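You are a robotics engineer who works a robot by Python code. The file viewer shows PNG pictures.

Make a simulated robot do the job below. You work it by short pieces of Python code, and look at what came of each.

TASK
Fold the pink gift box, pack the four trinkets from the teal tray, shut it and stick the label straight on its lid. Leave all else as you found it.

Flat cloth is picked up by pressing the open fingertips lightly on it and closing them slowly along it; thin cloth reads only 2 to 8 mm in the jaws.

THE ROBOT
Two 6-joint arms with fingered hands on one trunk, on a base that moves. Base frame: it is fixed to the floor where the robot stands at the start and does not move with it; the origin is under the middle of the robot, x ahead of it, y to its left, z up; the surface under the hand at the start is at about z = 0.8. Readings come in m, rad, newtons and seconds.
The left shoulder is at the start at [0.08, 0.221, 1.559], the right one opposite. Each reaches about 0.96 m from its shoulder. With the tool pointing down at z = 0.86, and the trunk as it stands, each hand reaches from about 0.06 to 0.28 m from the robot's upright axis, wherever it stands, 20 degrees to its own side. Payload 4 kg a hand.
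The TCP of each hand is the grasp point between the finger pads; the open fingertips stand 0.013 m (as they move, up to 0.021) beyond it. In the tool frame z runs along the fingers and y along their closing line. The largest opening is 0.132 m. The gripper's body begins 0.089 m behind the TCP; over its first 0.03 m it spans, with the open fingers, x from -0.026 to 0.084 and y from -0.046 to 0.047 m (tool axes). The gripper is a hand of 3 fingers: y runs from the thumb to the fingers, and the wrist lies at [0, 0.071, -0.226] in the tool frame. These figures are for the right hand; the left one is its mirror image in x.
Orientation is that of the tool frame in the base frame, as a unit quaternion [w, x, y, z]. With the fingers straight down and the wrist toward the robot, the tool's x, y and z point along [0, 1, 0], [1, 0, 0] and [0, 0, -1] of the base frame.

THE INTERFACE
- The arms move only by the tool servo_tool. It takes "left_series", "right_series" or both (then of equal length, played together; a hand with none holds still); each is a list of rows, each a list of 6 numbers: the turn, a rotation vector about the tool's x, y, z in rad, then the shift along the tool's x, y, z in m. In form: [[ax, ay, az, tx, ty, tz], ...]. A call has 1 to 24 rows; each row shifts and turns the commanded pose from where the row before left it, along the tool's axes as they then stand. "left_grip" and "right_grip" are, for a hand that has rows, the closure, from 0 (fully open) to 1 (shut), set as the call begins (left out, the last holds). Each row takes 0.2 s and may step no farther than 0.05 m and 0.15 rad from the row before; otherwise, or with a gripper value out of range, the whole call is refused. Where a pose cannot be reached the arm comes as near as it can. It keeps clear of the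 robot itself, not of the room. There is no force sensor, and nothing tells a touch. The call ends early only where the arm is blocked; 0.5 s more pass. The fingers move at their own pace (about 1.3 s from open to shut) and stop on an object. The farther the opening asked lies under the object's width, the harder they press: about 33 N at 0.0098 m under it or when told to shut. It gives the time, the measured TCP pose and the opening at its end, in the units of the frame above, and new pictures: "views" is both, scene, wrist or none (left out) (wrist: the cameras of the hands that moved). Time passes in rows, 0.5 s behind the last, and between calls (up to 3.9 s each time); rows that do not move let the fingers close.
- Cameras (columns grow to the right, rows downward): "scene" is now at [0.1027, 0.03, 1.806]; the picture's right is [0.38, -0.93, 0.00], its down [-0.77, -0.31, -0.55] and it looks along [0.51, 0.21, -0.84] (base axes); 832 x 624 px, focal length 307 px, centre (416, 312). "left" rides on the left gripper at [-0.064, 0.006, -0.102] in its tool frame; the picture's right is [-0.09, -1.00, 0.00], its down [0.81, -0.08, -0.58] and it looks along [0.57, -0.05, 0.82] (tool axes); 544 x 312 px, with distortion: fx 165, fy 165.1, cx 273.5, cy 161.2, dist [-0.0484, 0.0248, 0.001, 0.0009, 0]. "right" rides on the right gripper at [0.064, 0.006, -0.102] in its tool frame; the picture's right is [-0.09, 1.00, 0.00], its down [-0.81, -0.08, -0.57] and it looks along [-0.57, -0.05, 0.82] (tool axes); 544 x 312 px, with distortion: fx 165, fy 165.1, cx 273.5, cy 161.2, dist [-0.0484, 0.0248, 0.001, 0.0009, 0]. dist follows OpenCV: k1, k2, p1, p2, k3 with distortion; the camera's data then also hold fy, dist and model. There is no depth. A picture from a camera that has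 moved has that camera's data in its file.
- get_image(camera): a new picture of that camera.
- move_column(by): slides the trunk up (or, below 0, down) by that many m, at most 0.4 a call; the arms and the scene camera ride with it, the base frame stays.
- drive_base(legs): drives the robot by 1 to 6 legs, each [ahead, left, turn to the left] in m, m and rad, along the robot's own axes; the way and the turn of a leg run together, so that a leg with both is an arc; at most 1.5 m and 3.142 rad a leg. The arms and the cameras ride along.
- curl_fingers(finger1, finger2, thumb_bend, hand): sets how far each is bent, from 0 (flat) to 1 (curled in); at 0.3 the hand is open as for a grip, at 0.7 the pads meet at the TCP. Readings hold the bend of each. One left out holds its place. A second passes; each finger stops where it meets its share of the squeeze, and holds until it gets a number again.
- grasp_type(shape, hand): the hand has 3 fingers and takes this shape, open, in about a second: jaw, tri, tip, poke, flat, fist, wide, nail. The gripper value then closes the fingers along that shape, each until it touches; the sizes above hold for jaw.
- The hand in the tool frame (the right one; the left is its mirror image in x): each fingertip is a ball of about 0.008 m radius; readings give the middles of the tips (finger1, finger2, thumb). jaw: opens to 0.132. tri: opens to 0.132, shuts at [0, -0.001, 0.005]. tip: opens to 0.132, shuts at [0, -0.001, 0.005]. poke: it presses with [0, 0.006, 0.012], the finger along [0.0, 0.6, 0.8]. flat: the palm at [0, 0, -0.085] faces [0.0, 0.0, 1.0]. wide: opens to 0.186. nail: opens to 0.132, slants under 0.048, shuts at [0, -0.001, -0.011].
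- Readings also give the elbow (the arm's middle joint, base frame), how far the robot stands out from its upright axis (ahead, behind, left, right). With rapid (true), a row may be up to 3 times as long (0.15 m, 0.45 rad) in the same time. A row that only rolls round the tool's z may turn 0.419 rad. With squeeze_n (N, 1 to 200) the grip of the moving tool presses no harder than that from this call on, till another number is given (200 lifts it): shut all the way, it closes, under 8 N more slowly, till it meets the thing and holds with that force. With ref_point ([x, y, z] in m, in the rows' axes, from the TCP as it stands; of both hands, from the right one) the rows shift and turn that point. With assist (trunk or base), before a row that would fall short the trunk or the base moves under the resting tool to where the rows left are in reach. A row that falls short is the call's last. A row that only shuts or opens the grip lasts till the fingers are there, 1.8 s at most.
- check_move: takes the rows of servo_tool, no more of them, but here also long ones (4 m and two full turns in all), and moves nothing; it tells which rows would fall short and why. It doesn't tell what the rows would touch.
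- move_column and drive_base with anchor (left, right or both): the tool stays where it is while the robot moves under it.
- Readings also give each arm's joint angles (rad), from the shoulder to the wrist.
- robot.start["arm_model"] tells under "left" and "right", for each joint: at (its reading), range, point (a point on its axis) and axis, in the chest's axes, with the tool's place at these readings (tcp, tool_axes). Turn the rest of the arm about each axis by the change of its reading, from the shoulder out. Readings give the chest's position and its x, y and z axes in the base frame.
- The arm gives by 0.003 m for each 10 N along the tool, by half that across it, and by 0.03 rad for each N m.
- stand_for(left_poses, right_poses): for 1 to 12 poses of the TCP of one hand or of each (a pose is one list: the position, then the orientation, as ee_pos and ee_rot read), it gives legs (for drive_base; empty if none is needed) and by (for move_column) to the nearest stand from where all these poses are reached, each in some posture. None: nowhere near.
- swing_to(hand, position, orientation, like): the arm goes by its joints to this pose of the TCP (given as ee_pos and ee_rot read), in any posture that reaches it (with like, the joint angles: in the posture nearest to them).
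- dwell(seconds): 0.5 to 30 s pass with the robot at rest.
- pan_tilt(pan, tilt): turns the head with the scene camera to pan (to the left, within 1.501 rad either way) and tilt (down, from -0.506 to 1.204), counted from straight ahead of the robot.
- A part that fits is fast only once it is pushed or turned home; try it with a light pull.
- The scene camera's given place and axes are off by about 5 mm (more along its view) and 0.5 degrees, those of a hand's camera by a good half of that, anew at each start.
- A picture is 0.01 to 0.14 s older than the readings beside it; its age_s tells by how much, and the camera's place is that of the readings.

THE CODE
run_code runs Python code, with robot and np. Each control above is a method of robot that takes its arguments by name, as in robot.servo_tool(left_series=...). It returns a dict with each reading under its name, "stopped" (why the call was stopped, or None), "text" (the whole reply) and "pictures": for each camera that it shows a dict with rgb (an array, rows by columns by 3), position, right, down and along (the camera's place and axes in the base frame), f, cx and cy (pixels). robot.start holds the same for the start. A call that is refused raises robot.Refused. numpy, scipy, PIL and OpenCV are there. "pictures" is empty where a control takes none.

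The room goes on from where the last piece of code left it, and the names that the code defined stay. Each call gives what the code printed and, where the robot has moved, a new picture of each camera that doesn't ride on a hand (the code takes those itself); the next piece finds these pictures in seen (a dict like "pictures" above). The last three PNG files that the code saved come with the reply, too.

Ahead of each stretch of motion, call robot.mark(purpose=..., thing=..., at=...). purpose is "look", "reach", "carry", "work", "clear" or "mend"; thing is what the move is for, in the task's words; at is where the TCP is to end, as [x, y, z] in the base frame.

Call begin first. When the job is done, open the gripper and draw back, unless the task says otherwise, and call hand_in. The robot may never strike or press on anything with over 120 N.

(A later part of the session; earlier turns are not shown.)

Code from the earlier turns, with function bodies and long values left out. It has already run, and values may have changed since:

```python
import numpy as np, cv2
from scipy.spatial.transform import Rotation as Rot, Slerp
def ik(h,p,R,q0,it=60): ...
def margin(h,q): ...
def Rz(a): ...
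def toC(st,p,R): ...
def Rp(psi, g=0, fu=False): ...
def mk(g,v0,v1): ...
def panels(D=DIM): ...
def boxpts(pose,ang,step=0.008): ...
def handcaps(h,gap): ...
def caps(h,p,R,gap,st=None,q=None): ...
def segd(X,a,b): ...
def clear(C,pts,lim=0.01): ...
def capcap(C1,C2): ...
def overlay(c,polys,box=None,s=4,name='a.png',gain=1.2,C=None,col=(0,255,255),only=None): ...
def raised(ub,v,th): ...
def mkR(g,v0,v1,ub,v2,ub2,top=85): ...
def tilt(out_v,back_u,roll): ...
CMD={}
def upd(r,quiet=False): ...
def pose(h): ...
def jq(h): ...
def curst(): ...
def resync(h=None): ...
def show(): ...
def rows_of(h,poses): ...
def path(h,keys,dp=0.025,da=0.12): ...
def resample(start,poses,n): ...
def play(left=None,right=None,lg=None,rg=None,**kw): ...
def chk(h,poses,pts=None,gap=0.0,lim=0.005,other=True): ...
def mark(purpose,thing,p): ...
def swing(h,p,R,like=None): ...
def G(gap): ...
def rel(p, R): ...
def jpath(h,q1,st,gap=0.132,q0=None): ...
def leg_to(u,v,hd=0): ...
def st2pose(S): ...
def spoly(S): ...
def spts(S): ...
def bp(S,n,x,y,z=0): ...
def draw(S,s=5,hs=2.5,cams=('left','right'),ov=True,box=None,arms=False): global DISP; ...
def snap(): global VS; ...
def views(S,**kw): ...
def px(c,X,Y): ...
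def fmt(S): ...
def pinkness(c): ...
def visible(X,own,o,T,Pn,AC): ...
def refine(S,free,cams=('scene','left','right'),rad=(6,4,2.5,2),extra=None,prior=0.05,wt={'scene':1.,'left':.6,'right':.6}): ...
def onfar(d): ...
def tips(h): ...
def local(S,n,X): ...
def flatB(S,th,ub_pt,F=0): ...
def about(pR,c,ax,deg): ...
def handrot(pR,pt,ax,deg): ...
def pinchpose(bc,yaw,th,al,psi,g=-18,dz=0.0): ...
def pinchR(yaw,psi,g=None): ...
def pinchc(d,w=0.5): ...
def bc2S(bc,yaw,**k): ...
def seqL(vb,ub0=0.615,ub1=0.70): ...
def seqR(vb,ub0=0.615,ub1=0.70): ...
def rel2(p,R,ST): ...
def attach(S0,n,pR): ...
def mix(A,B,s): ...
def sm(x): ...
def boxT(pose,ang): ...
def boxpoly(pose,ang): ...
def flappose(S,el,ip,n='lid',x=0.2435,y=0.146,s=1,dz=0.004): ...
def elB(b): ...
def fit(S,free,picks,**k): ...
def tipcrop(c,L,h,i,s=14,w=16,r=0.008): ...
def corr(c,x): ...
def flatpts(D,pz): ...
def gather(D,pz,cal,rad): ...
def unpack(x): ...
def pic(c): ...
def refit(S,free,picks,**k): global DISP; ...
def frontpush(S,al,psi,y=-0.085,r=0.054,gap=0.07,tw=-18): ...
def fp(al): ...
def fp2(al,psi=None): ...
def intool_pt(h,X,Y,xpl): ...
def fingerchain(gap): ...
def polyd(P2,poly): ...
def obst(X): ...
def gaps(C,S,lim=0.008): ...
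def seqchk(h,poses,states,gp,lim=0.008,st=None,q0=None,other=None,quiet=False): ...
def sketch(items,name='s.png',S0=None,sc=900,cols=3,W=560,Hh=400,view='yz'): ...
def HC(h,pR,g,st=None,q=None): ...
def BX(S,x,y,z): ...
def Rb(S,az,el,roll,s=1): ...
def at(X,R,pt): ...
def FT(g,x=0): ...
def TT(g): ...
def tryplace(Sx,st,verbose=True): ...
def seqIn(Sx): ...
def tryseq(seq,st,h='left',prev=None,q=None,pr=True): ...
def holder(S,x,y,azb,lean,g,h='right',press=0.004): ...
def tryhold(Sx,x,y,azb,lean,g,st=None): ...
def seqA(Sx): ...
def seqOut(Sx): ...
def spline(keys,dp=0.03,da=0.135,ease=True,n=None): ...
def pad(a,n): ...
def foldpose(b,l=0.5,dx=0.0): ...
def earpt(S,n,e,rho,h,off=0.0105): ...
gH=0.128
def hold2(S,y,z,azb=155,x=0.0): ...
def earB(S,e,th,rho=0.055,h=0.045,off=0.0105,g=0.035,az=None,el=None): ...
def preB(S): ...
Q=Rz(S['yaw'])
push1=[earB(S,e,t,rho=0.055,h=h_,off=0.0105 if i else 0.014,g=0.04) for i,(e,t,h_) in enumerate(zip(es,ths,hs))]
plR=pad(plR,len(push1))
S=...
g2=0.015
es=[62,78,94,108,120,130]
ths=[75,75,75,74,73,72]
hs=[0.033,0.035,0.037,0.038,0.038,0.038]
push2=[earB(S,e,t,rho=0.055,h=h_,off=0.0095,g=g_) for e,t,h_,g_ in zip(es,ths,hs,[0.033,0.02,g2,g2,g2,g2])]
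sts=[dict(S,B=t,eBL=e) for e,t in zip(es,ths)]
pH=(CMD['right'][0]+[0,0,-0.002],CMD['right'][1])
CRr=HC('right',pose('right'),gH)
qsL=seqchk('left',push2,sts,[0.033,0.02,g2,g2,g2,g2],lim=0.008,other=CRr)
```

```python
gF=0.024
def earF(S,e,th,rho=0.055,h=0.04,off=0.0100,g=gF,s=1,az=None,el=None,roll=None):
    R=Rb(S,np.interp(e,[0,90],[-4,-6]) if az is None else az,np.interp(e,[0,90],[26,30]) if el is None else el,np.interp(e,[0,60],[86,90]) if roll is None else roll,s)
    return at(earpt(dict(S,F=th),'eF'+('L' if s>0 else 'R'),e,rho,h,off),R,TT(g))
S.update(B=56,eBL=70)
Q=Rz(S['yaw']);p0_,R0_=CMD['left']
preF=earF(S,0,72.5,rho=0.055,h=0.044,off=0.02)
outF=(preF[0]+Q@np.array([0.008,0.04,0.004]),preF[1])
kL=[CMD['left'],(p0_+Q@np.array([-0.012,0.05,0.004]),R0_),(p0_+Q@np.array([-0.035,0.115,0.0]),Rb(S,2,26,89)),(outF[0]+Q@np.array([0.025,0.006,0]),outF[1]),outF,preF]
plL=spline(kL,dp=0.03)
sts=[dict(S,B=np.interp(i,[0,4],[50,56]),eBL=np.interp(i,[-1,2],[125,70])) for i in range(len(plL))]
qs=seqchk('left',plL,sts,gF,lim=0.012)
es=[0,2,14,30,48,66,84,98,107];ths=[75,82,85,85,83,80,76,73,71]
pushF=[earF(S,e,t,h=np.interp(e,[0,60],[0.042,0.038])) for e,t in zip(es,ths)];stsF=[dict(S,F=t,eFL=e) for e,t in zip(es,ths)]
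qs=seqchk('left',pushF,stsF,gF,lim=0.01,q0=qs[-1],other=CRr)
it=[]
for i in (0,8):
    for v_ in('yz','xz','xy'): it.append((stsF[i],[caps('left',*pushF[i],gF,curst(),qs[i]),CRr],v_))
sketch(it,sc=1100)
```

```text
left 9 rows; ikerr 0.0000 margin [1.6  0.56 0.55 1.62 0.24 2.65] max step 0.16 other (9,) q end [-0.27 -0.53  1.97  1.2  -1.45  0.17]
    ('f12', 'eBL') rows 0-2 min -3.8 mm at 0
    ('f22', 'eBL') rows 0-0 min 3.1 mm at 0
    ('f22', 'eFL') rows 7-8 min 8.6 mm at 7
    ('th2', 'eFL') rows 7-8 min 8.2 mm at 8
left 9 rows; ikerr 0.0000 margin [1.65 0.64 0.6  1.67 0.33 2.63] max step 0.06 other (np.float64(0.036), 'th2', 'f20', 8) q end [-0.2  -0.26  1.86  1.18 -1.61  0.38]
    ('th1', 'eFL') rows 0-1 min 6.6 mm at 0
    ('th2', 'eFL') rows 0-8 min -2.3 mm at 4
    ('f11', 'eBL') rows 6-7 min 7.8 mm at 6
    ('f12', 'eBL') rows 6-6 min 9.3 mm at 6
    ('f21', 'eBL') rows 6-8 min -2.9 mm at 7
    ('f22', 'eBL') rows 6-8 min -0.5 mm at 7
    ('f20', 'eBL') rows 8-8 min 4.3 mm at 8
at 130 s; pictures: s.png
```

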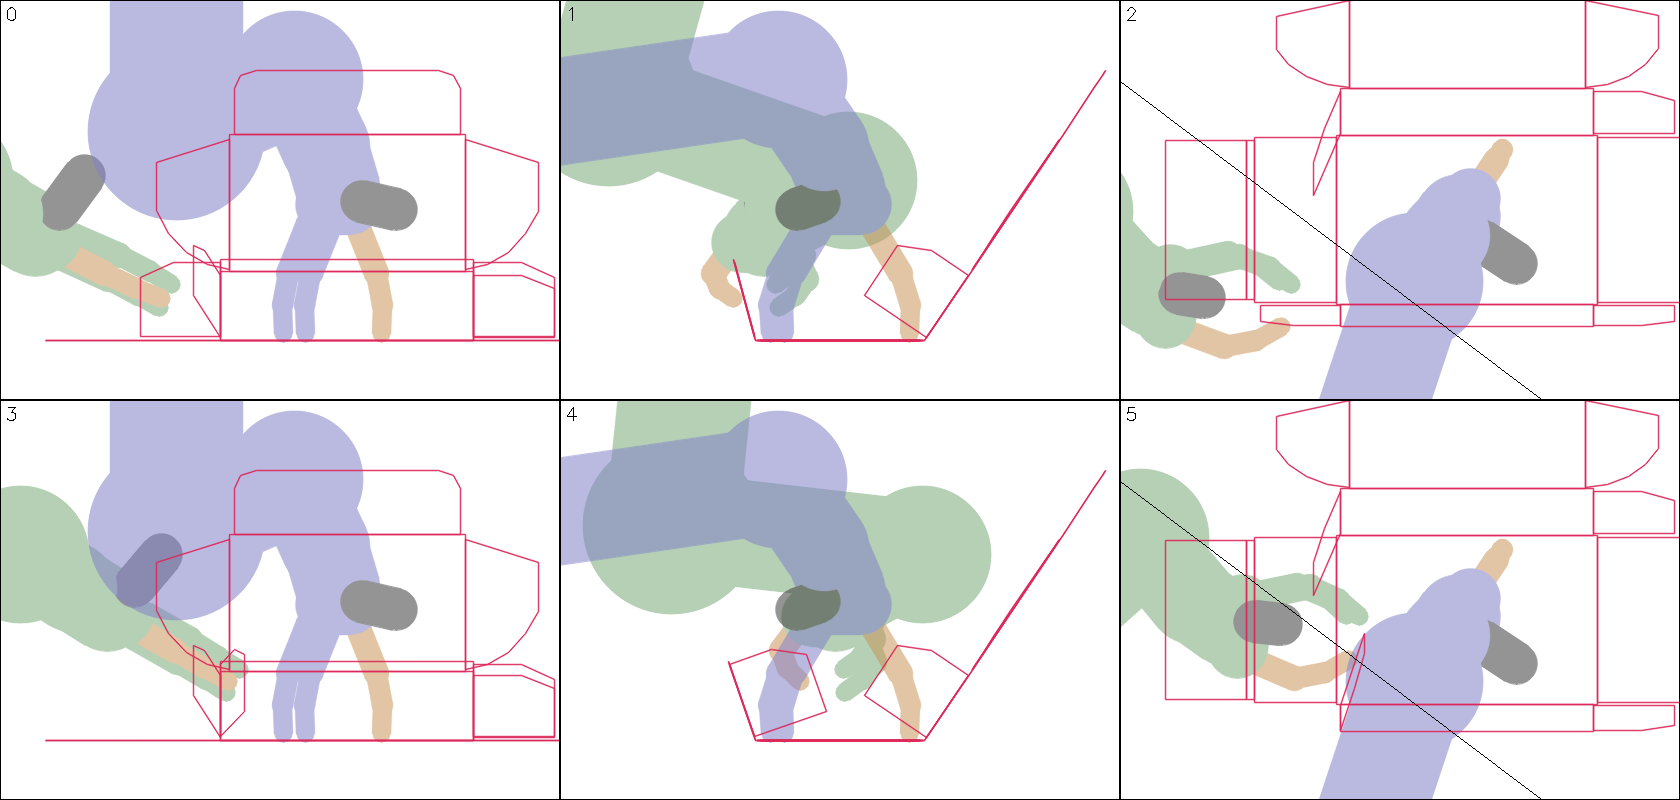

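```python
gF=0.02
preF=earF(S,0,72.5,rho=0.055,h=0.044,off=0.0185,g=gF)
outF=(preF[0]+Q@np.array([0.002,0.04,0.004]),preF[1])
kL=[CMD['left'],(p0_+Q@np.array([-0.012,0.05,0.004]),R0_),(p0_+Q@np.array([-0.035,0.115,0.0]),Rb(S,2,26,89)),(outF[0]+Q@np.array([0.025,0.008,0]),outF[1]),outF,preF]
plL=spline(kL,dp=0.028)
sts=[dict(S,B=np.interp(i,[0,4],[50,56]),eBL=np.interp(i,[-1,2],[125,70])) for i in range(len(plL))]
qs=seqchk('left',plL,sts,gF,lim=0.009)
pushF=[earF(S,e,t,h=np.interp(e,[0,60],[0.042,0.038]),g=gF,az=np.interp(e,[10,80],[-4,12]),el=np.interp(e,[0,90],[26,24]),rho=np.interp(e,[30,90],[0.055,0.052])) for e,t in zip(es,ths)]
qs=seqchk('left',pushF,stsF,gF,lim=0.008,q0=qs[-1],other=CRr)
mark('reach','left front ear of the gift box',preF[0])
play(left=plL,lg=G(gF))
snap();views(S,s=4);print([local(S,'eFL',t).round(4).tolist() for t in tips('left')])
```

```text
left 10 rows; ikerr 0.0000 margin [1.6  0.55 0.55 1.62 0.24 2.65] max step 0.14 other (9,) q end [-0.27 -0.53  1.97  1.2  -1.45  0.17]
    ('f12', 'eBL') rows 0-2 min -5.1 mm at 0
    ('f22', 'eBL') rows 0-0 min 2.1 mm at 0
    ('f12', 'eFL') rows 8-8 min 8.3 mm at 8
    ('f22', 'eFL') rows 8-9 min 4.1 mm at 8
    ('th2', 'eFL') rows 9-9 min 6.7 mm at 9
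left 9 rows; ikerr 0.0000 margin [1.53 0.64 0.6  1.59 0.45 2.66] max step 0.12 other (np.float64(0.036), 'th2', 'f21', 8) q end [-0.34 -0.44  1.93  1.26 -1.12  0.34]
    ('th1', 'eFL') rows 0-0 min 6.9 mm at 0
    ('th2', 'eFL') rows 0-8 min -2.3 mm at 3
    ('f22', 'eFL') rows 4-5 min 6.5 mm at 4
left p [0.4668 0.3954 0.8442] err mm [-0.7 -1.2  1.9] deg [ 0.1 -0.2 -0.2] gap 0.02 q [-0.29 -0.54  1.98  1.2  -1.43  0.17]
right p [0.6395 0.3215 0.8135] err mm [-0.1 -0.8  4.4] deg [ 0.   0.3 -0.1] gap 0.1277 q [-0.32 -0.11  1.93 -0.18 -1.15 -2.86]
[[-0.124, 0.1598, 0.0183], [-0.1037, 0.1705, 0.0151], [-0.1228, 0.1702, -0.0191]]
at 133 s; pictures: scene, a.png, b.png
```

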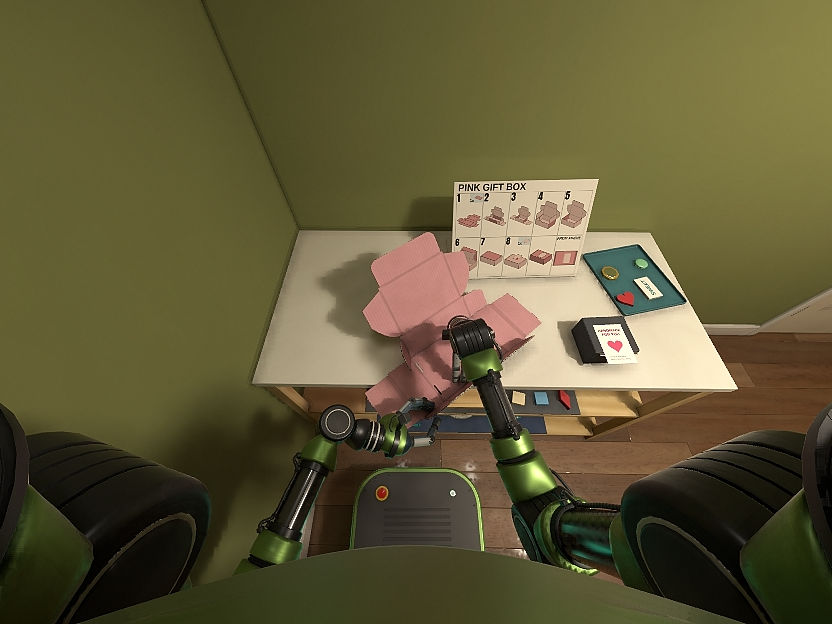

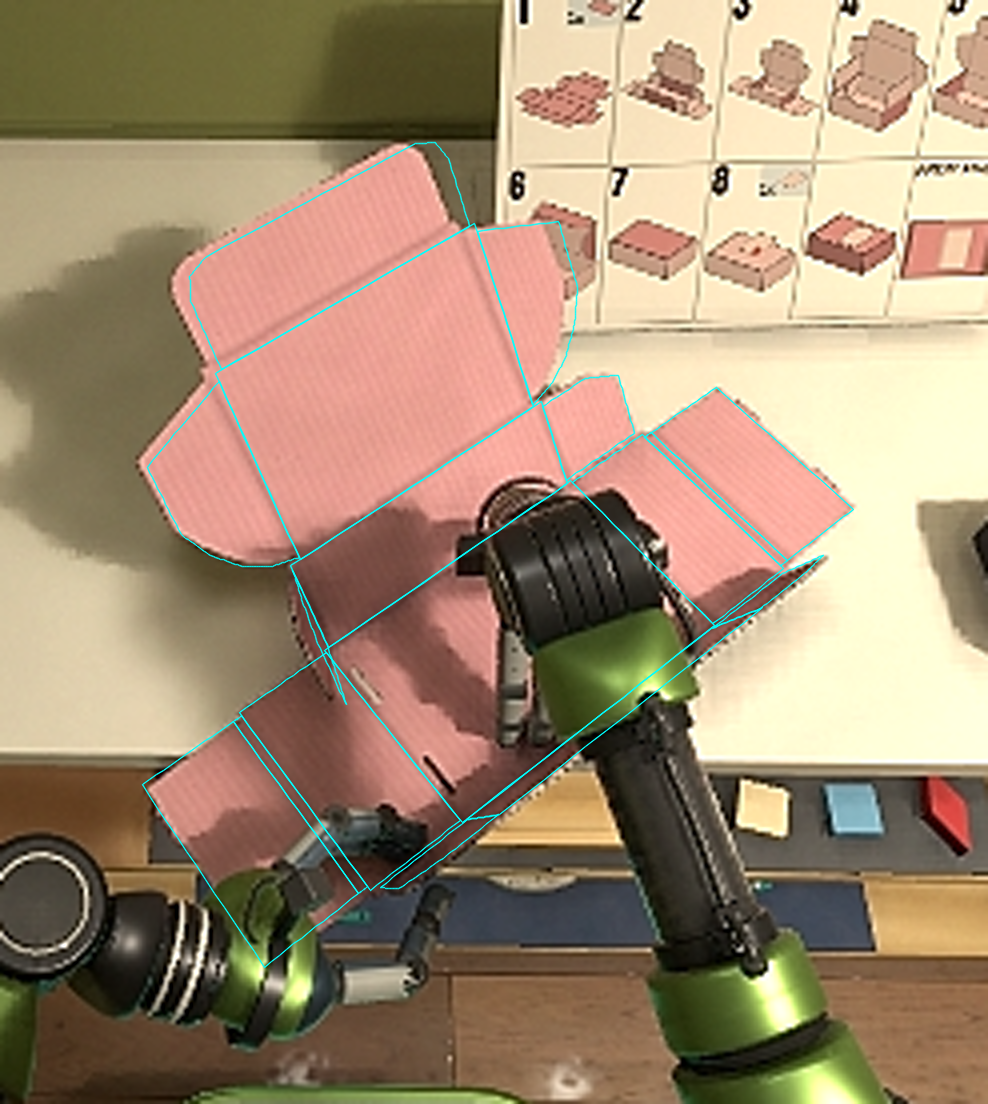

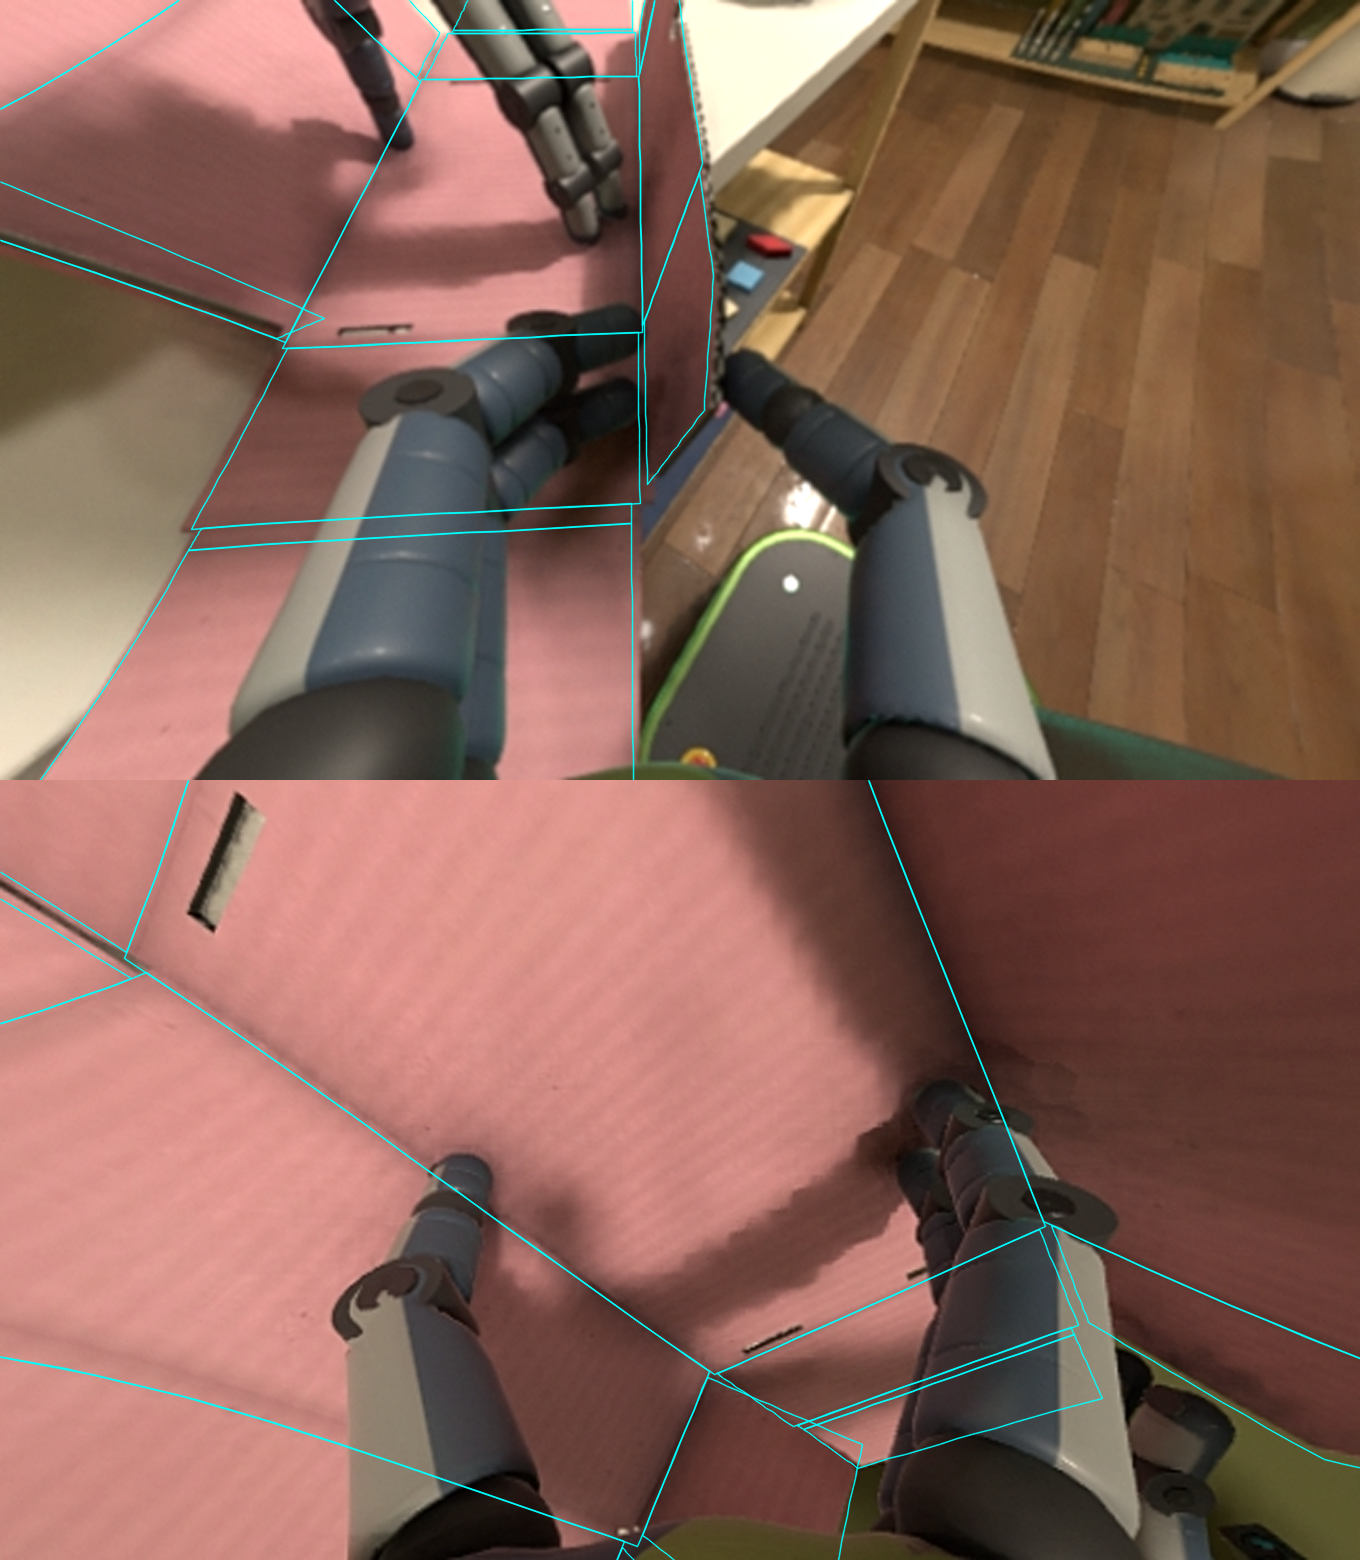

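```python
S.update(B=50,eBL=62)
es=[0,2,14,30,48,66,84,99,110,117];ths=[75,82,85,85,83,80,76,73,70,68]
pushF=[earF(S,e,t,h=np.interp(e,[0,60],[0.042,0.038]),g=gF,az=np.interp(e,[10,80],[-4,12]),el=np.interp(e,[0,90],[26,24]),rho=np.interp(e,[30,90],[0.055,0.052])) for e,t in zip(es,ths)];stsF=[dict(S,F=t,eFL=e) for e,t in zip(es,ths)]
qs=seqchk('left',pushF,stsF,gF,lim=0.008,other=CRr)
mark('work','left front ear of the gift box',pushF[-1][0])
play(left=pushF)
snap();views(stsF[-1],s=4)
```

```text
left 10 rows; ikerr 0.0000 margin [1.49 0.64 0.6  1.59 0.45 2.64] max step 0.12 other (np.float64(0.027), 'th2', 'f21', 9) q end [-0.38 -0.43  1.93  1.25 -1.09  0.37]
    ('th1', 'eFL') rows 0-9 min 6.8 mm at 9
    ('th2', 'eFL') rows 0-9 min -2.3 mm at 3
    ('f22', 'eFL') rows 4-5 min 6.5 mm at 4
left p [0.5539 0.3824 0.8594] err mm [-1.9 -0.9  0.5] deg [ 0.1  0.  -0.1] gap 0.0203 q [-0.39 -0.44  1.94  1.25 -1.07  0.37]
right p [0.6397 0.3216 0.8135] err mm [ 0.1 -0.7  4.4] deg [ 0.2  0.1 -0.1] gap 0.1273 q [-0.32 -0.11  1.93 -0.18 -1.15 -2.86]
at 136 s; pictures: scene, a.png, b.png
```

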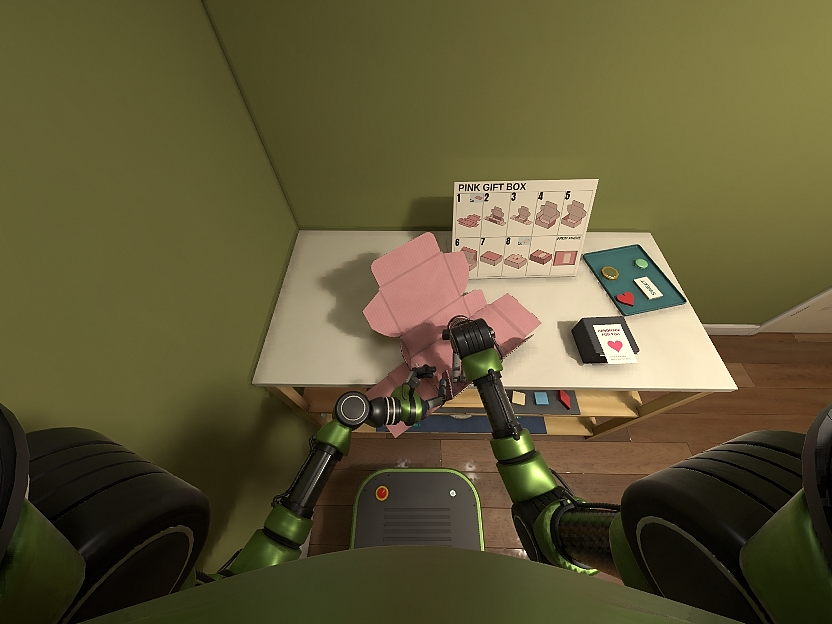

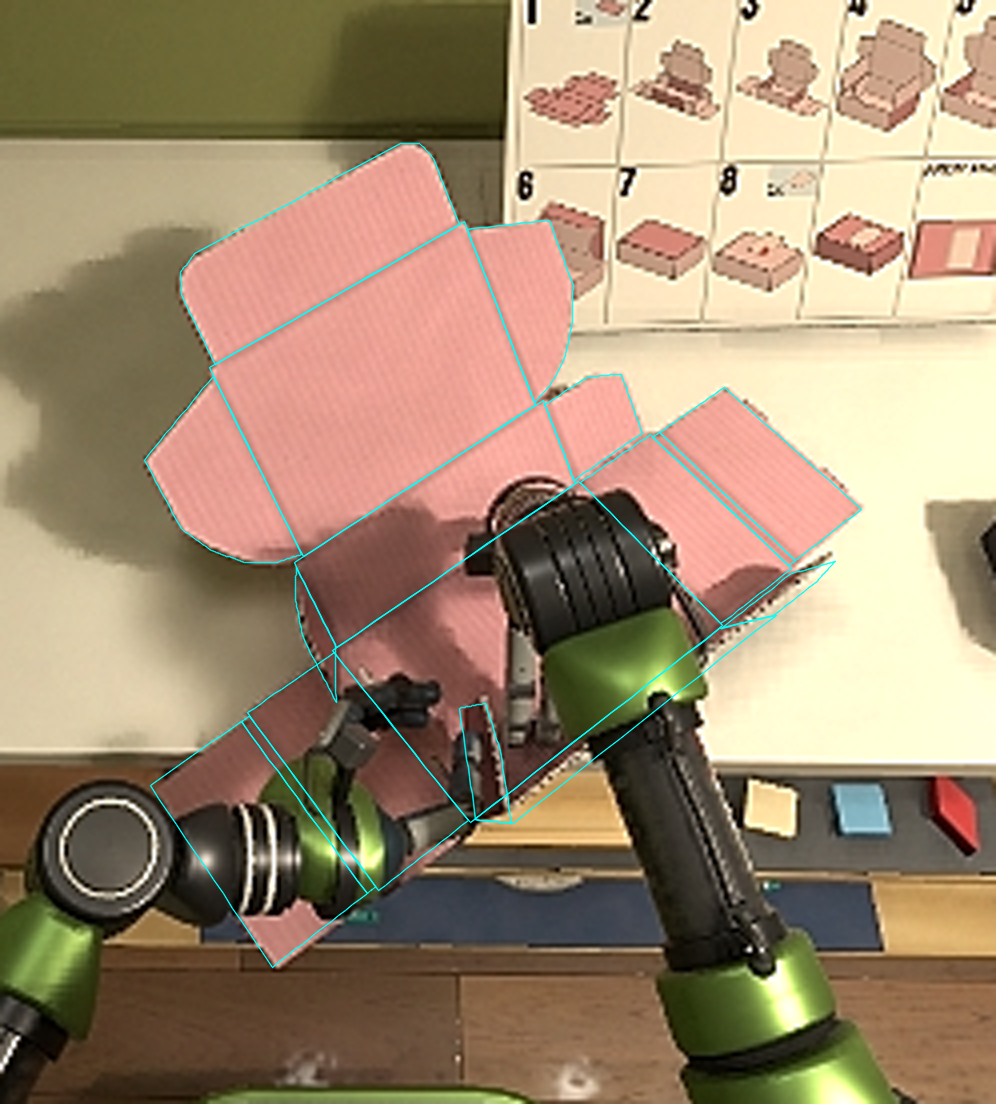

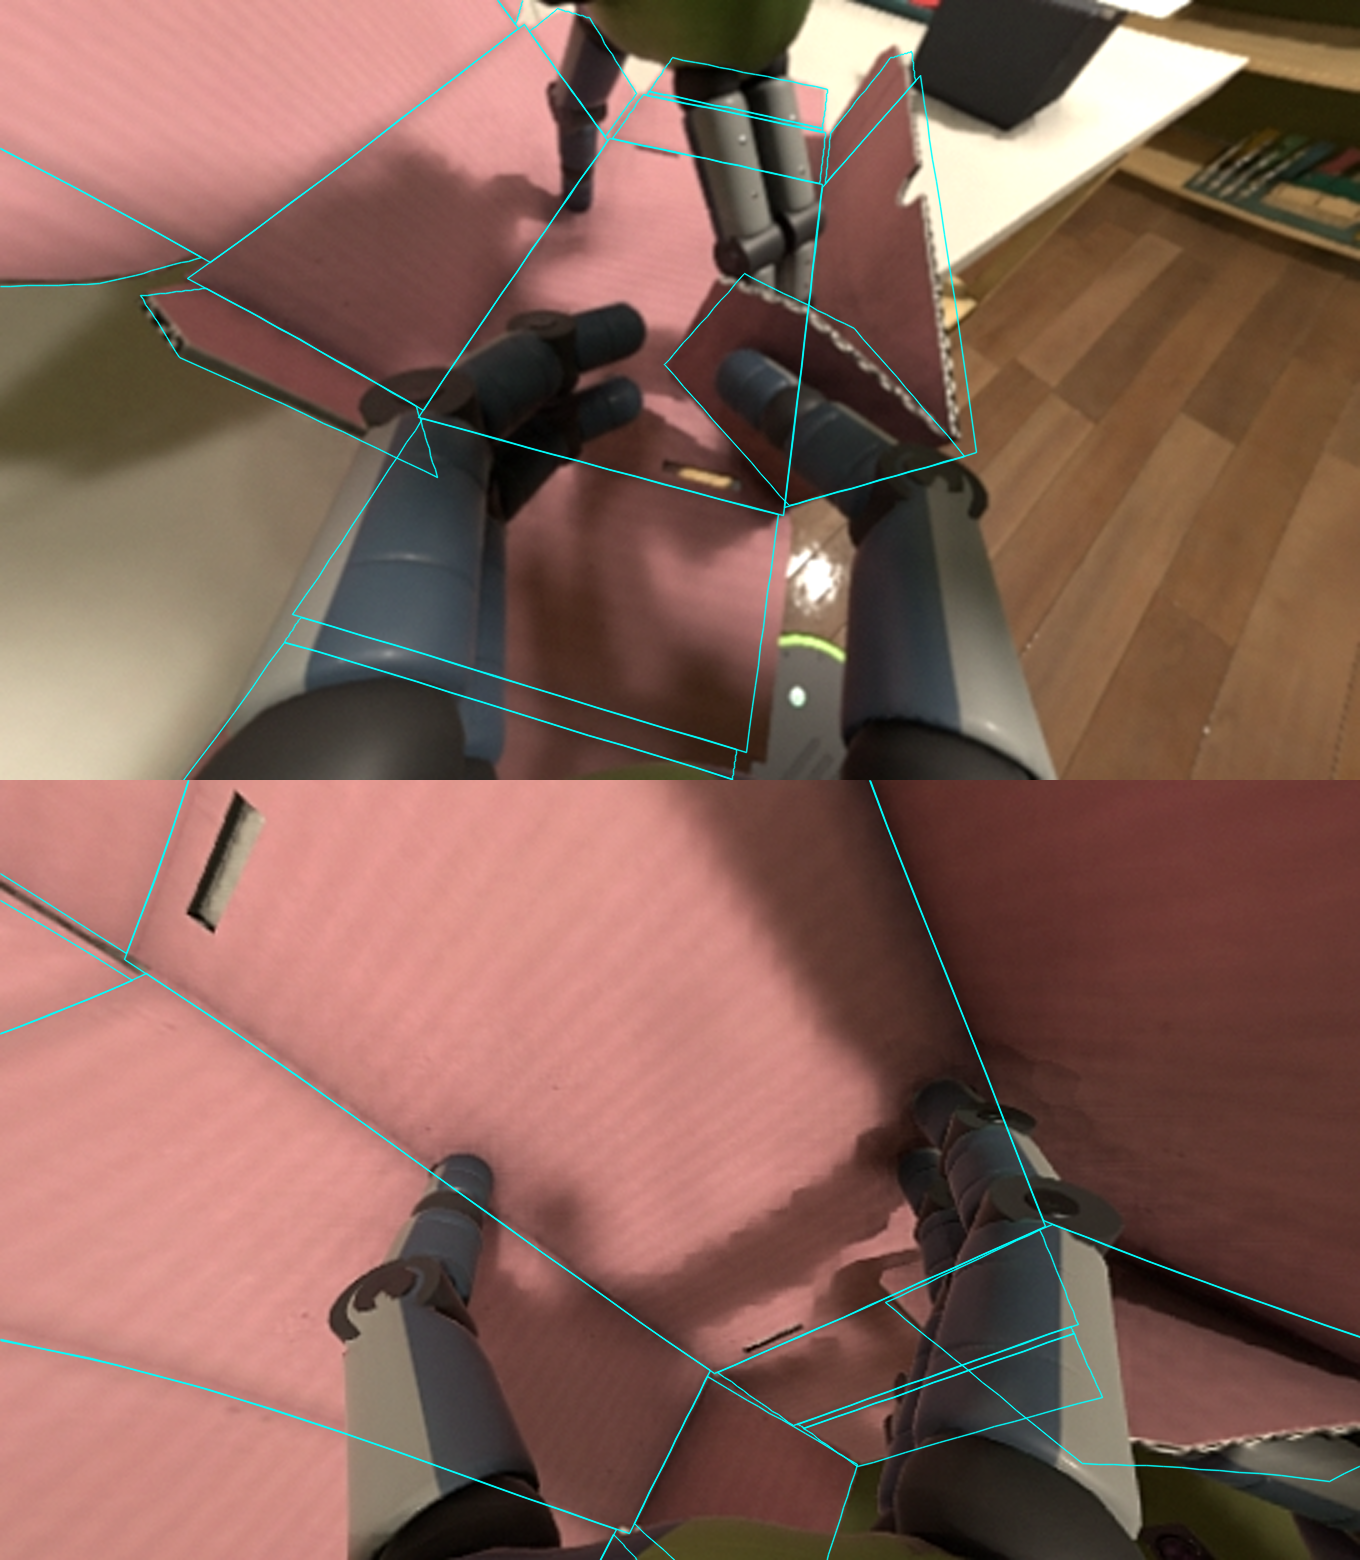

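```python
S.update(F=73,eFL=64,B=50,eBL=62)
gS=0.07
def sidepose(S,sig,rad,el,roll,az,g=gS,xc=-0.02,off=0.0105,s=1):
    a=np.radians(sig);X=BX(S,xc,s*(0.1187+rad*np.cos(a)+off*np.sin(a)),rad*np.sin(a)-off*np.cos(a))
    return at(X,Rb(S,az,el,roll,s),TT(g))
Q=Rz(S['yaw']);p0_,R0_=CMD['left']
under=sidepose(S,0,0.128,6,135,22,off=0.034)
out1=(p0_+Q@np.array([-0.004,0.07,0.0]),Rb(S,14,22,93))
out2=at(BX(S,-0.025,0.285,0.04),Rb(S,22,14,112),TT(gS))
out3=at(BX(S,-0.022,0.302,-0.005),Rb(S,22,9,126),TT(gS))
out4=at(BX(S,-0.02,0.285,-0.036),Rb(S,22,6,133),TT(gS))
plL=spline([CMD['left'],out1,out2,out3,out4,under],dp=0.034)
gp=[min(gS,0.03+0.015*i) for i in range(len(plL))]
qs=seqchk('left',plL,[dict(S,eFL=np.interp(i,[-1,2],[117,64])) for i in range(len(plL))],gp,lim=0.012,other=CRr);print(qs[::2].round(2))
sg=[0,8,18,29,40,51,62,72,81,88]
lift=[sidepose(S,a,np.interp(a,[0,50],[0.128,0.137]),np.interp(a,[0,40,90],[6,8,16]),np.interp(a,[0,75],[135,175]),np.interp(a,[0,90],[22,12]),off=np.interp(a,[0,40],[0.02,0.0105])) for a in sg]
sts=[dict(S,SL=a,eFL=np.interp(a,[40,90],[64,88]),eBL=np.interp(a,[40,90],[62,88])) for a in sg]
qs=seqchk('left',lift,sts,gS,lim=0.006,q0=qs[-1],other=CRr);print(qs[::2].round(2))
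print([round(np.linalg.norm(a[0]-b[0]),4) for a,b in zip([under]+lift,lift)],[round(Rot.from_matrix(a[1].T@b[1]).magnitude(),3) for a,b in zip([under]+lift,lift)])
it=[]
for i in (0,4,9):
    for v_ in('yz','xz','xy'): it.append((sts[i],[caps('left',*lift[i],gS,curst(),qs[i]),CRr],v_))
sketch(it,sc=800)
```

```text
left 12 rows; ikerr 0.0001 margin [ 0.72  0.47  0.58  1.04 -0.24  2.68] max step 0.35 other (np.float64(0.045), 'th2', 'f21', 0) q end [ 0.5  -0.37  1.02  1.82 -1.86 -0.17]
    ('th2', 'eFL') rows 0-0 min -1.6 mm at 0
    ('th1', 'IL') rows 11-11 min 11.2 mm at 11
[[-0.34 -0.48  1.95  1.28 -1.1   0.32]
 [-0.1  -0.63  1.99  1.39 -1.25  0.15]
 [ 0.41 -0.68  1.92  1.4  -1.66  0.  ]
 [ 0.95 -0.62  1.73  1.34 -2.1  -0.05]
 [ 1.14 -0.47  1.34  1.3  -2.25 -0.11]
 [ 0.7  -0.36  1.02  1.66 -1.98 -0.16]]
left 10 rows; ikerr 0.0000 margin [1.32 0.5  0.73 0.   0.16 2.67] max step 0.23 other (np.float64(0.067), 'th1', 'wrist', 9) q end [-0.55 -0.59  1.83  2.85 -0.78  0.21]
    ('th1', 'IL') rows 0-5 min -2.6 mm at 0
    ('th2', 'IL') rows 0-9 min -1.1 mm at 9
[[ 0.5  -0.41  1.11  1.84 -1.84 -0.11]
 [ 0.47 -0.51  1.33  1.96 -1.8   0.16]
 [ 0.15 -0.61  1.55  2.26 -1.5   0.33]
 [-0.3  -0.65  1.73  2.63 -1.09  0.29]
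 [-0.53 -0.61  1.82  2.86 -0.84  0.2 ]]
[np.float64(0.014), np.float64(0.0181), np.float64(0.0233), np.float64(0.0266), np.float64(0.0277), np.float64(0.0258), np.float64(0.0262), np.float64(0.024), np.float64(0.021), np.float64(0.0161)] [0.0, 0.075, 0.093, 0.102, 0.102, 0.106, 0.105, 0.095, 0.039, 0.024]
at 136 s; pictures: s.png
```

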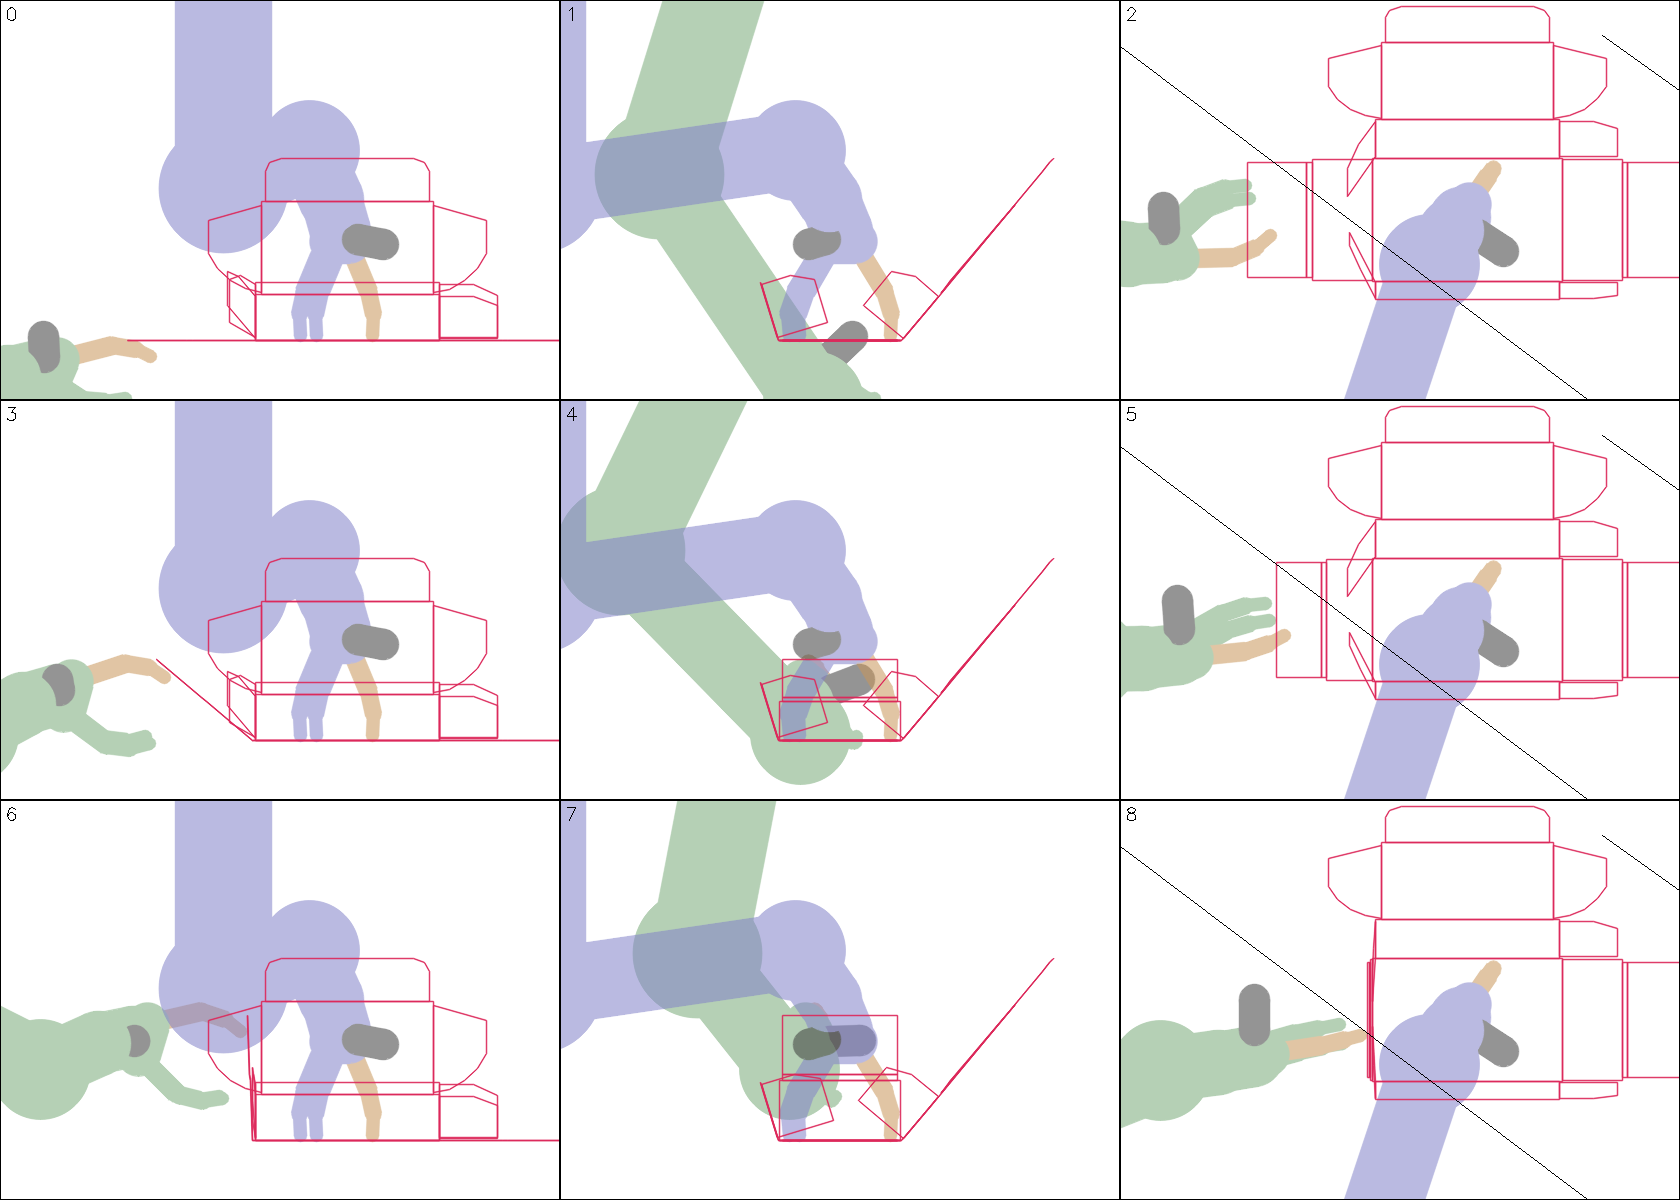

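```python
stc=curst()
def qfor(pR,q0,h='left',st=None):
    q,e=ik(h,*toC(st or stc,*pR),np.array(q0,float));return q,e
def table(nm,f,azs,rolls,q0):
    print(nm,'  roll:',rolls)
    for az in azs:
        o=[];q=q0
        for ro in rolls:
            q,e=qfor(f(az,ro),q);o.append('%5.2f(%4.1f,%4.1f)%s'%(margin('left',q).min(),q[3],q[4],'!' if e>0.002 else ' '))
        print('  az %4d'%az,' '.join(o))
table('out y.30',lambda az,ro:at(BX(S,-0.02,0.295,-0.01),Rb(S,az,9,ro),TT(gS)),[-10,0,10,20,35,50],[90,110,130,150],[0.5,-0.4,1.3,1.4,-1.9,0])
table('out y.30 x+.02',lambda az,ro:at(BX(S,0.02,0.295,-0.01),Rb(S,az,9,ro),TT(gS)),[-10,0,10,20,35,50],[90,110,130,150],[0.5,-0.4,1.3,1.4,-1.9,0])
table('front x-.09',lambda az,ro:at(BX(S,-0.095,0.245,-0.01),Rb(S,az,9,ro),TT(gS)),[-10,0,10,20,35,50],[90,110,130,150],[0.5,-0.4,1.3,1.4,-1.9,0])
table('under',lambda az,ro:sidepose(S,0,0.128,6,ro,az,off=0.03),[-10,0,10,20,35,50],[90,110,130,150],[0.5,-0.4,1.3,1.4,-1.9,0])
table('s45',lambda az,ro:sidepose(S,45,0.135,10,ro,az),[-10,0,10,20,35],[110,130,150,170],[0.,-0.5,1.6,2,-1.4,0.3])
table('s88',lambda az,ro:sidepose(S,88,0.137,20,ro,az),[-10,0,10,20],[135,150,165,180],[-0.5,-0.5,1.8,2.2,-1,0.6])
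table('i45',lambda az,ro:at(BX(S,-0.02,0.081,0.128),Rb(S,az,35,ro),TT(gS)),[-10,0,10,20],[135,150,165,180],[-0.5,-0.5,1.8,2.,-0.7,0.9])
table('i90',lambda az,ro:at(BX(S,-0.02,0.06,0.088),Rb(S,az,53,ro),TT(gS)),[-20,-10,0,10,20,35],[135,150,165,180],[-0.5,-0.4,1.9,1.2,-0.5,1.5])
```

```text
out y.30   roll: [90, 110, 130, 150]
  az  -10 -0.25( 1.0,-2.3)  -0.31( 1.2,-2.3)  -0.32( 1.3,-2.3)  -0.31( 1.5,-2.3) 
  az    0 -0.18( 1.1,-2.2)  -0.25( 1.2,-2.3)  -0.27( 1.4,-2.3)  -0.26( 1.5,-2.3) 
  az   10 -0.12( 1.1,-2.1)  -0.19( 1.2,-2.2)  -0.22( 1.4,-2.2)  -0.22( 1.5,-2.2) 
  az   20 -0.06( 1.1,-2.1)  -0.15( 1.2,-2.2)  -0.20( 1.4,-2.2)  -0.22( 1.5,-2.2) 
  az   35 -0.04( 1.0,-2.0)  -0.17( 1.1,-2.2)  -0.30( 1.2,-2.3)  -0.60( 0.6,-2.6) 
  az   50 -0.67(-0.2,-2.3)  -1.05(-0.7,-2.4)  -1.70(-1.4,-2.2)  -2.15(-1.7,-2.1) 
out y.30 x+.02   roll: [90, 110, 130, 150]
  az  -10 -0.26( 1.0,-2.3)  -0.31( 1.2,-2.3)  -0.32( 1.3,-2.3)  -0.30( 1.5,-2.3) 
  az    0 -0.19( 1.1,-2.2)  -0.24( 1.2,-2.2)  -0.25( 1.4,-2.3)  -0.23( 1.6,-2.2) 
  az   10 -0.11( 1.1,-2.1)  -0.17( 1.3,-2.2)  -0.19( 1.5,-2.2)  -0.17( 1.6,-2.2) 
  az   20 -0.02( 1.2,-2.0)  -0.09( 1.3,-2.1)  -0.12( 1.5,-2.1)  -0.10( 1.7,-2.1) 
  az   35  0.10( 1.2,-1.9)   0.01( 1.4,-2.0)  -0.03( 1.5,-2.0)  -0.01( 1.7,-2.0) 
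  az   50  0.21( 1.2,-1.8)   0.04( 1.3,-2.0)  -0.09( 1.4,-2.1)  -0.04( 1.7,-2.0) 
front x-.09   roll: [90, 110, 130, 150]
  az  -10  0.01( 1.2,-2.0)  -0.05( 1.4,-2.1)  -0.07( 1.5,-2.1)  -0.05( 1.7,-2.1) 
  az    0  0.12( 1.2,-1.9)   0.04( 1.4,-2.0)   0.02( 1.6,-2.0)   0.05( 1.8,-2.0) 
  az   10  0.23( 1.3,-1.8)   0.14( 1.5,-1.9)   0.12( 1.7,-1.9)   0.23( 2.0,-1.8) 
  az   20  0.40( 1.4,-1.6)   0.29( 1.6,-1.7)   0.39( 2.0,-1.6)  -0.81( 3.7,-1.5) 
  az   35  0.05( 1.0,-2.0)   0.09( 1.3,-1.9)   0.03( 1.5,-2.0)  -0.03( 1.6,-2.0) 
  az   50  0.22( 1.4,-1.6)   0.30( 1.5,-1.7)   0.16( 1.7,-1.8)   0.04( 1.8,-2.0) 
under   roll: [90, 110, 130, 150]
  az  -10 -0.08( 1.1,-2.1)  -0.14( 1.3,-2.1)  -0.17( 1.4,-2.2)  -0.16( 1.6,-2.2) 
  az    0  0.02( 1.2,-2.0)  -0.05( 1.4,-2.1)  -0.09( 1.5,-2.1)  -0.08( 1.7,-2.1) 
  az   10  0.12( 1.3,-1.9)   0.04( 1.4,-2.0)   0.01( 1.6,-2.0)   0.02( 1.8,-2.0) 
  az   20  0.25( 1.3,-1.8)   0.16( 1.5,-1.9)   0.12( 1.7,-1.9)   0.16( 2.0,-1.9) 
  az   35  0.54( 1.5,-1.5)   0.44( 1.8,-1.6)   0.50( 2.3,-1.5)  -0.41( 3.3,-1.5) 
  az   50 -0.98( 3.8,-0.8)  -1.07( 3.9,-1.1)  -1.17( 4.0,-1.5)  -1.27( 4.1,-1.8) 
s45   roll: [110, 130, 150, 170]
  az  -10 -0.09( 1.5,-2.1)  -0.04( 1.7,-2.0)   0.06( 1.9,-2.0)   0.20( 2.0,-1.8) 
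  az    0  0.04( 1.6,-2.0)   0.09( 1.7,-1.9)   0.19( 1.9,-1.8)   0.35( 2.1,-1.7) 
  az   10  0.19( 1.6,-1.8)   0.23( 1.8,-1.8)   0.35( 2.0,-1.7)   0.55( 2.3,-1.4) 
  az   20  0.37( 1.6,-1.6)   0.44( 1.9,-1.6)   0.51( 2.2,-1.4)  -0.00( 2.9,-1.2) 
  az   35  0.38( 1.9,-1.1)   0.36( 2.5,-1.0)  -0.53( 3.4,-1.0)  -1.04( 3.9,-1.4) 
s88   roll: [135, 150, 165, 180]
  az  -10  0.38( 1.7,-1.6)   0.51( 1.8,-1.5)   0.67( 2.0,-1.3)   0.67( 2.1,-1.1) 
  az    0  0.58( 1.8,-1.4)   0.68( 1.9,-1.3)   0.63( 2.1,-1.1)   0.56( 2.3,-0.9) 
  az   10  0.61( 1.8,-1.2)   0.59( 2.0,-1.0)   0.52( 2.3,-0.8)   0.04( 2.8,-0.7) 
  az   20  0.54( 2.0,-0.8)   0.48( 2.4,-0.7)  -0.12( 3.0,-0.6)  -0.74( 3.6,-0.7) 
i45   roll: [135, 150, 165, 180]
  az  -10  0.56( 1.5,-1.5)   0.65( 1.6,-1.3)   0.63( 1.6,-1.1)   0.60( 1.7,-0.8) 
  az    0  0.58( 1.5,-1.2)   0.58( 1.6,-1.0)   0.57( 1.7,-0.8)   0.55( 1.8,-0.5) 
  az   10  0.51( 1.4,-0.9)   0.52( 1.6,-0.7)   0.53( 1.8,-0.4)   0.31( 2.5,-0.2) 
  az   20  0.47( 1.4,-0.6)   0.50( 1.7,-0.3)  -0.18( 3.0,-0.1)  -1.44( 4.3,-0.3) 
i90   roll: [135, 150, 165, 180]
  az  -20  0.39( 1.2,-1.6)   0.56( 1.3,-1.4)   0.67( 1.3,-1.3)   0.62( 1.2,-1.0) 
  az  -10  0.57( 1.2,-1.4)   0.63( 1.2,-1.2)   0.59( 1.2,-1.0)   0.55( 1.1,-0.8) 
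  az    0  0.59( 1.1,-1.2)   0.56( 1.1,-1.0)   0.53( 1.1,-0.8)   0.51( 0.9,-0.5) 
  az   10  0.52( 1.0,-1.0)   0.51( 1.0,-0.8)   0.50( 0.8,-0.5)   0.06( 0.2,-0.3) 
  az   20  0.48( 0.8,-0.8)   0.48( 0.6,-0.5)   0.07( 0.1,-0.3)  -0.87(-0.7,-0.4) 
  az   35  0.45( 0.1,-0.5)  -0.29(-0.5,-0.5)  -0.95(-0.9,-0.6)  -1.32(-1.1,-0.8)
at 136 s; pictures: none, as the robot has not moved
```

```python
g0=0.024
under=sidepose(S,0,0.128,7,104,28,g=g0,xc=-0.025,off=0.027)
out1=(p0_+Q@np.array([-0.003,0.07,0.0]),Rb(S,16,22,90))
out2=at(BX(S,-0.012,0.262,0.042),Rb(S,30,13,90),TT(g0))
out3=at(BX(S,0.0,0.295,0.005),Rb(S,38,9,92),TT(g0))
out4=at(BX(S,-0.006,0.283,-0.028),Rb(S,35,7,97),TT(g0))
plL=spline([CMD['left'],out1,out2,out3,out4,under],dp=0.028)
qs=seqchk('left',plL,[dict(S,eFL=np.interp(i,[-1,2],[117,64])) for i in range(len(plL))],g0,lim=0.012,other=CRr);print(qs.round(2))
sg=[0,8,18,29,40,51,62,72,81,88];gl=[min(gS,g0+0.012*(i+0.5)) for i in range(len(sg))]
lift=[sidepose(S,a,np.interp(a,[0,50],[0.128,0.137]),np.interp(a,[0,40,90],[7,9,17]),np.interp(a,[0,88],[104,168]),np.interp(a,[0,45,90],[28,18,2]),g=g_,xc=-0.028,off=np.interp(a,[0,40],[0.014,0.0105])) for a,g_ in zip(sg,gl)]
sts=[dict(S,SL=a,eFL=np.interp(a,[40,90],[64,88]),eBL=np.interp(a,[40,90],[62,88])) for a in sg]
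qs=seqchk('left',lift,sts,gl,lim=0.006,q0=qs[-1],other=CRr);print(qs[::2].round(2))
print([round(np.linalg.norm(a[0]-b[0]),4) for a,b in zip([under]+lift,lift)],[round(Rot.from_matrix(a[1].T@b[1]).magnitude(),3) for a,b in zip([under]+lift,lift)])
```

```text
left 13 rows; ikerr 0.0001 margin [0.8  0.4  0.56 1.19 0.11 2.43] max step 0.34 other (np.float64(0.041), 'th2', 'f21', 0) q end [ 0.37 -0.58  1.43  1.67 -1.55 -0.45]
    ('f12', 'eFL') rows 0-0 min 10.1 mm at 0
    ('th1', 'eFL') rows 0-0 min 8.7 mm at 0
    ('th2', 'eFL') rows 0-1 min -4.6 mm at 0
    ('th2', 'IL') rows 9-12 min 10.2 mm at 12
    ('th1', 'IL') rows 11-12 min 4.6 mm at 12
    ('th0', 'IL') rows 12-12 min 4.3 mm at 12
[[-0.36 -0.47  1.95  1.27 -1.08  0.34]
 [-0.31 -0.54  1.98  1.3  -1.09  0.28]
 [-0.23 -0.61  2.    1.33 -1.13  0.2 ]
 [-0.11 -0.66  2.    1.36 -1.19  0.1 ]
 [ 0.05 -0.7   1.99  1.39 -1.29 -0.01]
 [ 0.25 -0.73  1.96  1.4  -1.41 -0.13]
 [ 0.5  -0.75  1.91  1.38 -1.56 -0.25]
 [ 0.78 -0.75  1.84  1.32 -1.72 -0.38]
 [ 1.05 -0.72  1.74  1.22 -1.89 -0.51]
 [ 1.07 -0.67  1.6   1.23 -1.9  -0.57]
 [ 0.88 -0.61  1.47  1.35 -1.82 -0.55]
 [ 0.54 -0.59  1.44  1.57 -1.64 -0.47]
 [ 0.37 -0.58  1.43  1.67 -1.55 -0.45]]
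left 10 rows; ikerr 0.0001 margin [1.34 0.52 0.73 0.58 0.26 2.31] max step 0.17 other (np.float64(0.066), 'th1', 'wrist', 9) q end [-0.25 -0.55  1.83  2.28 -1.01  0.7 ]
    ('f12', 'IL') rows 0-0 min 2.9 mm at 0
    ('th0', 'IL') rows 0-1 min -1.2 mm at 0
    ('th1', 'IL') rows 0-5 min -7.6 mm at 0
    ('th2', 'IL') rows 0-9 min -2.7 mm at 0
[[ 0.39 -0.6   1.49  1.66 -1.56 -0.42]
 [ 0.53 -0.61  1.57  1.67 -1.75 -0.13]
 [ 0.35 -0.62  1.67  1.9  -1.64  0.18]
 [ 0.04 -0.62  1.78  2.11 -1.34  0.44]
 [-0.19 -0.57  1.83  2.24 -1.1   0.63]]
[np.float64(0.0124), np.float64(0.0158), np.float64(0.0182), np.float64(0.0192), np.float64(0.0225), np.float64(0.0246), np.float64(0.0257), np.float64(0.0238), np.float64(0.0215), np.float64(0.0166)] [0.0, 0.103, 0.128, 0.14, 0.14, 0.145, 0.146, 0.131, 0.116, 0.09]
at 136 s; pictures: none, as the robot has not moved
```

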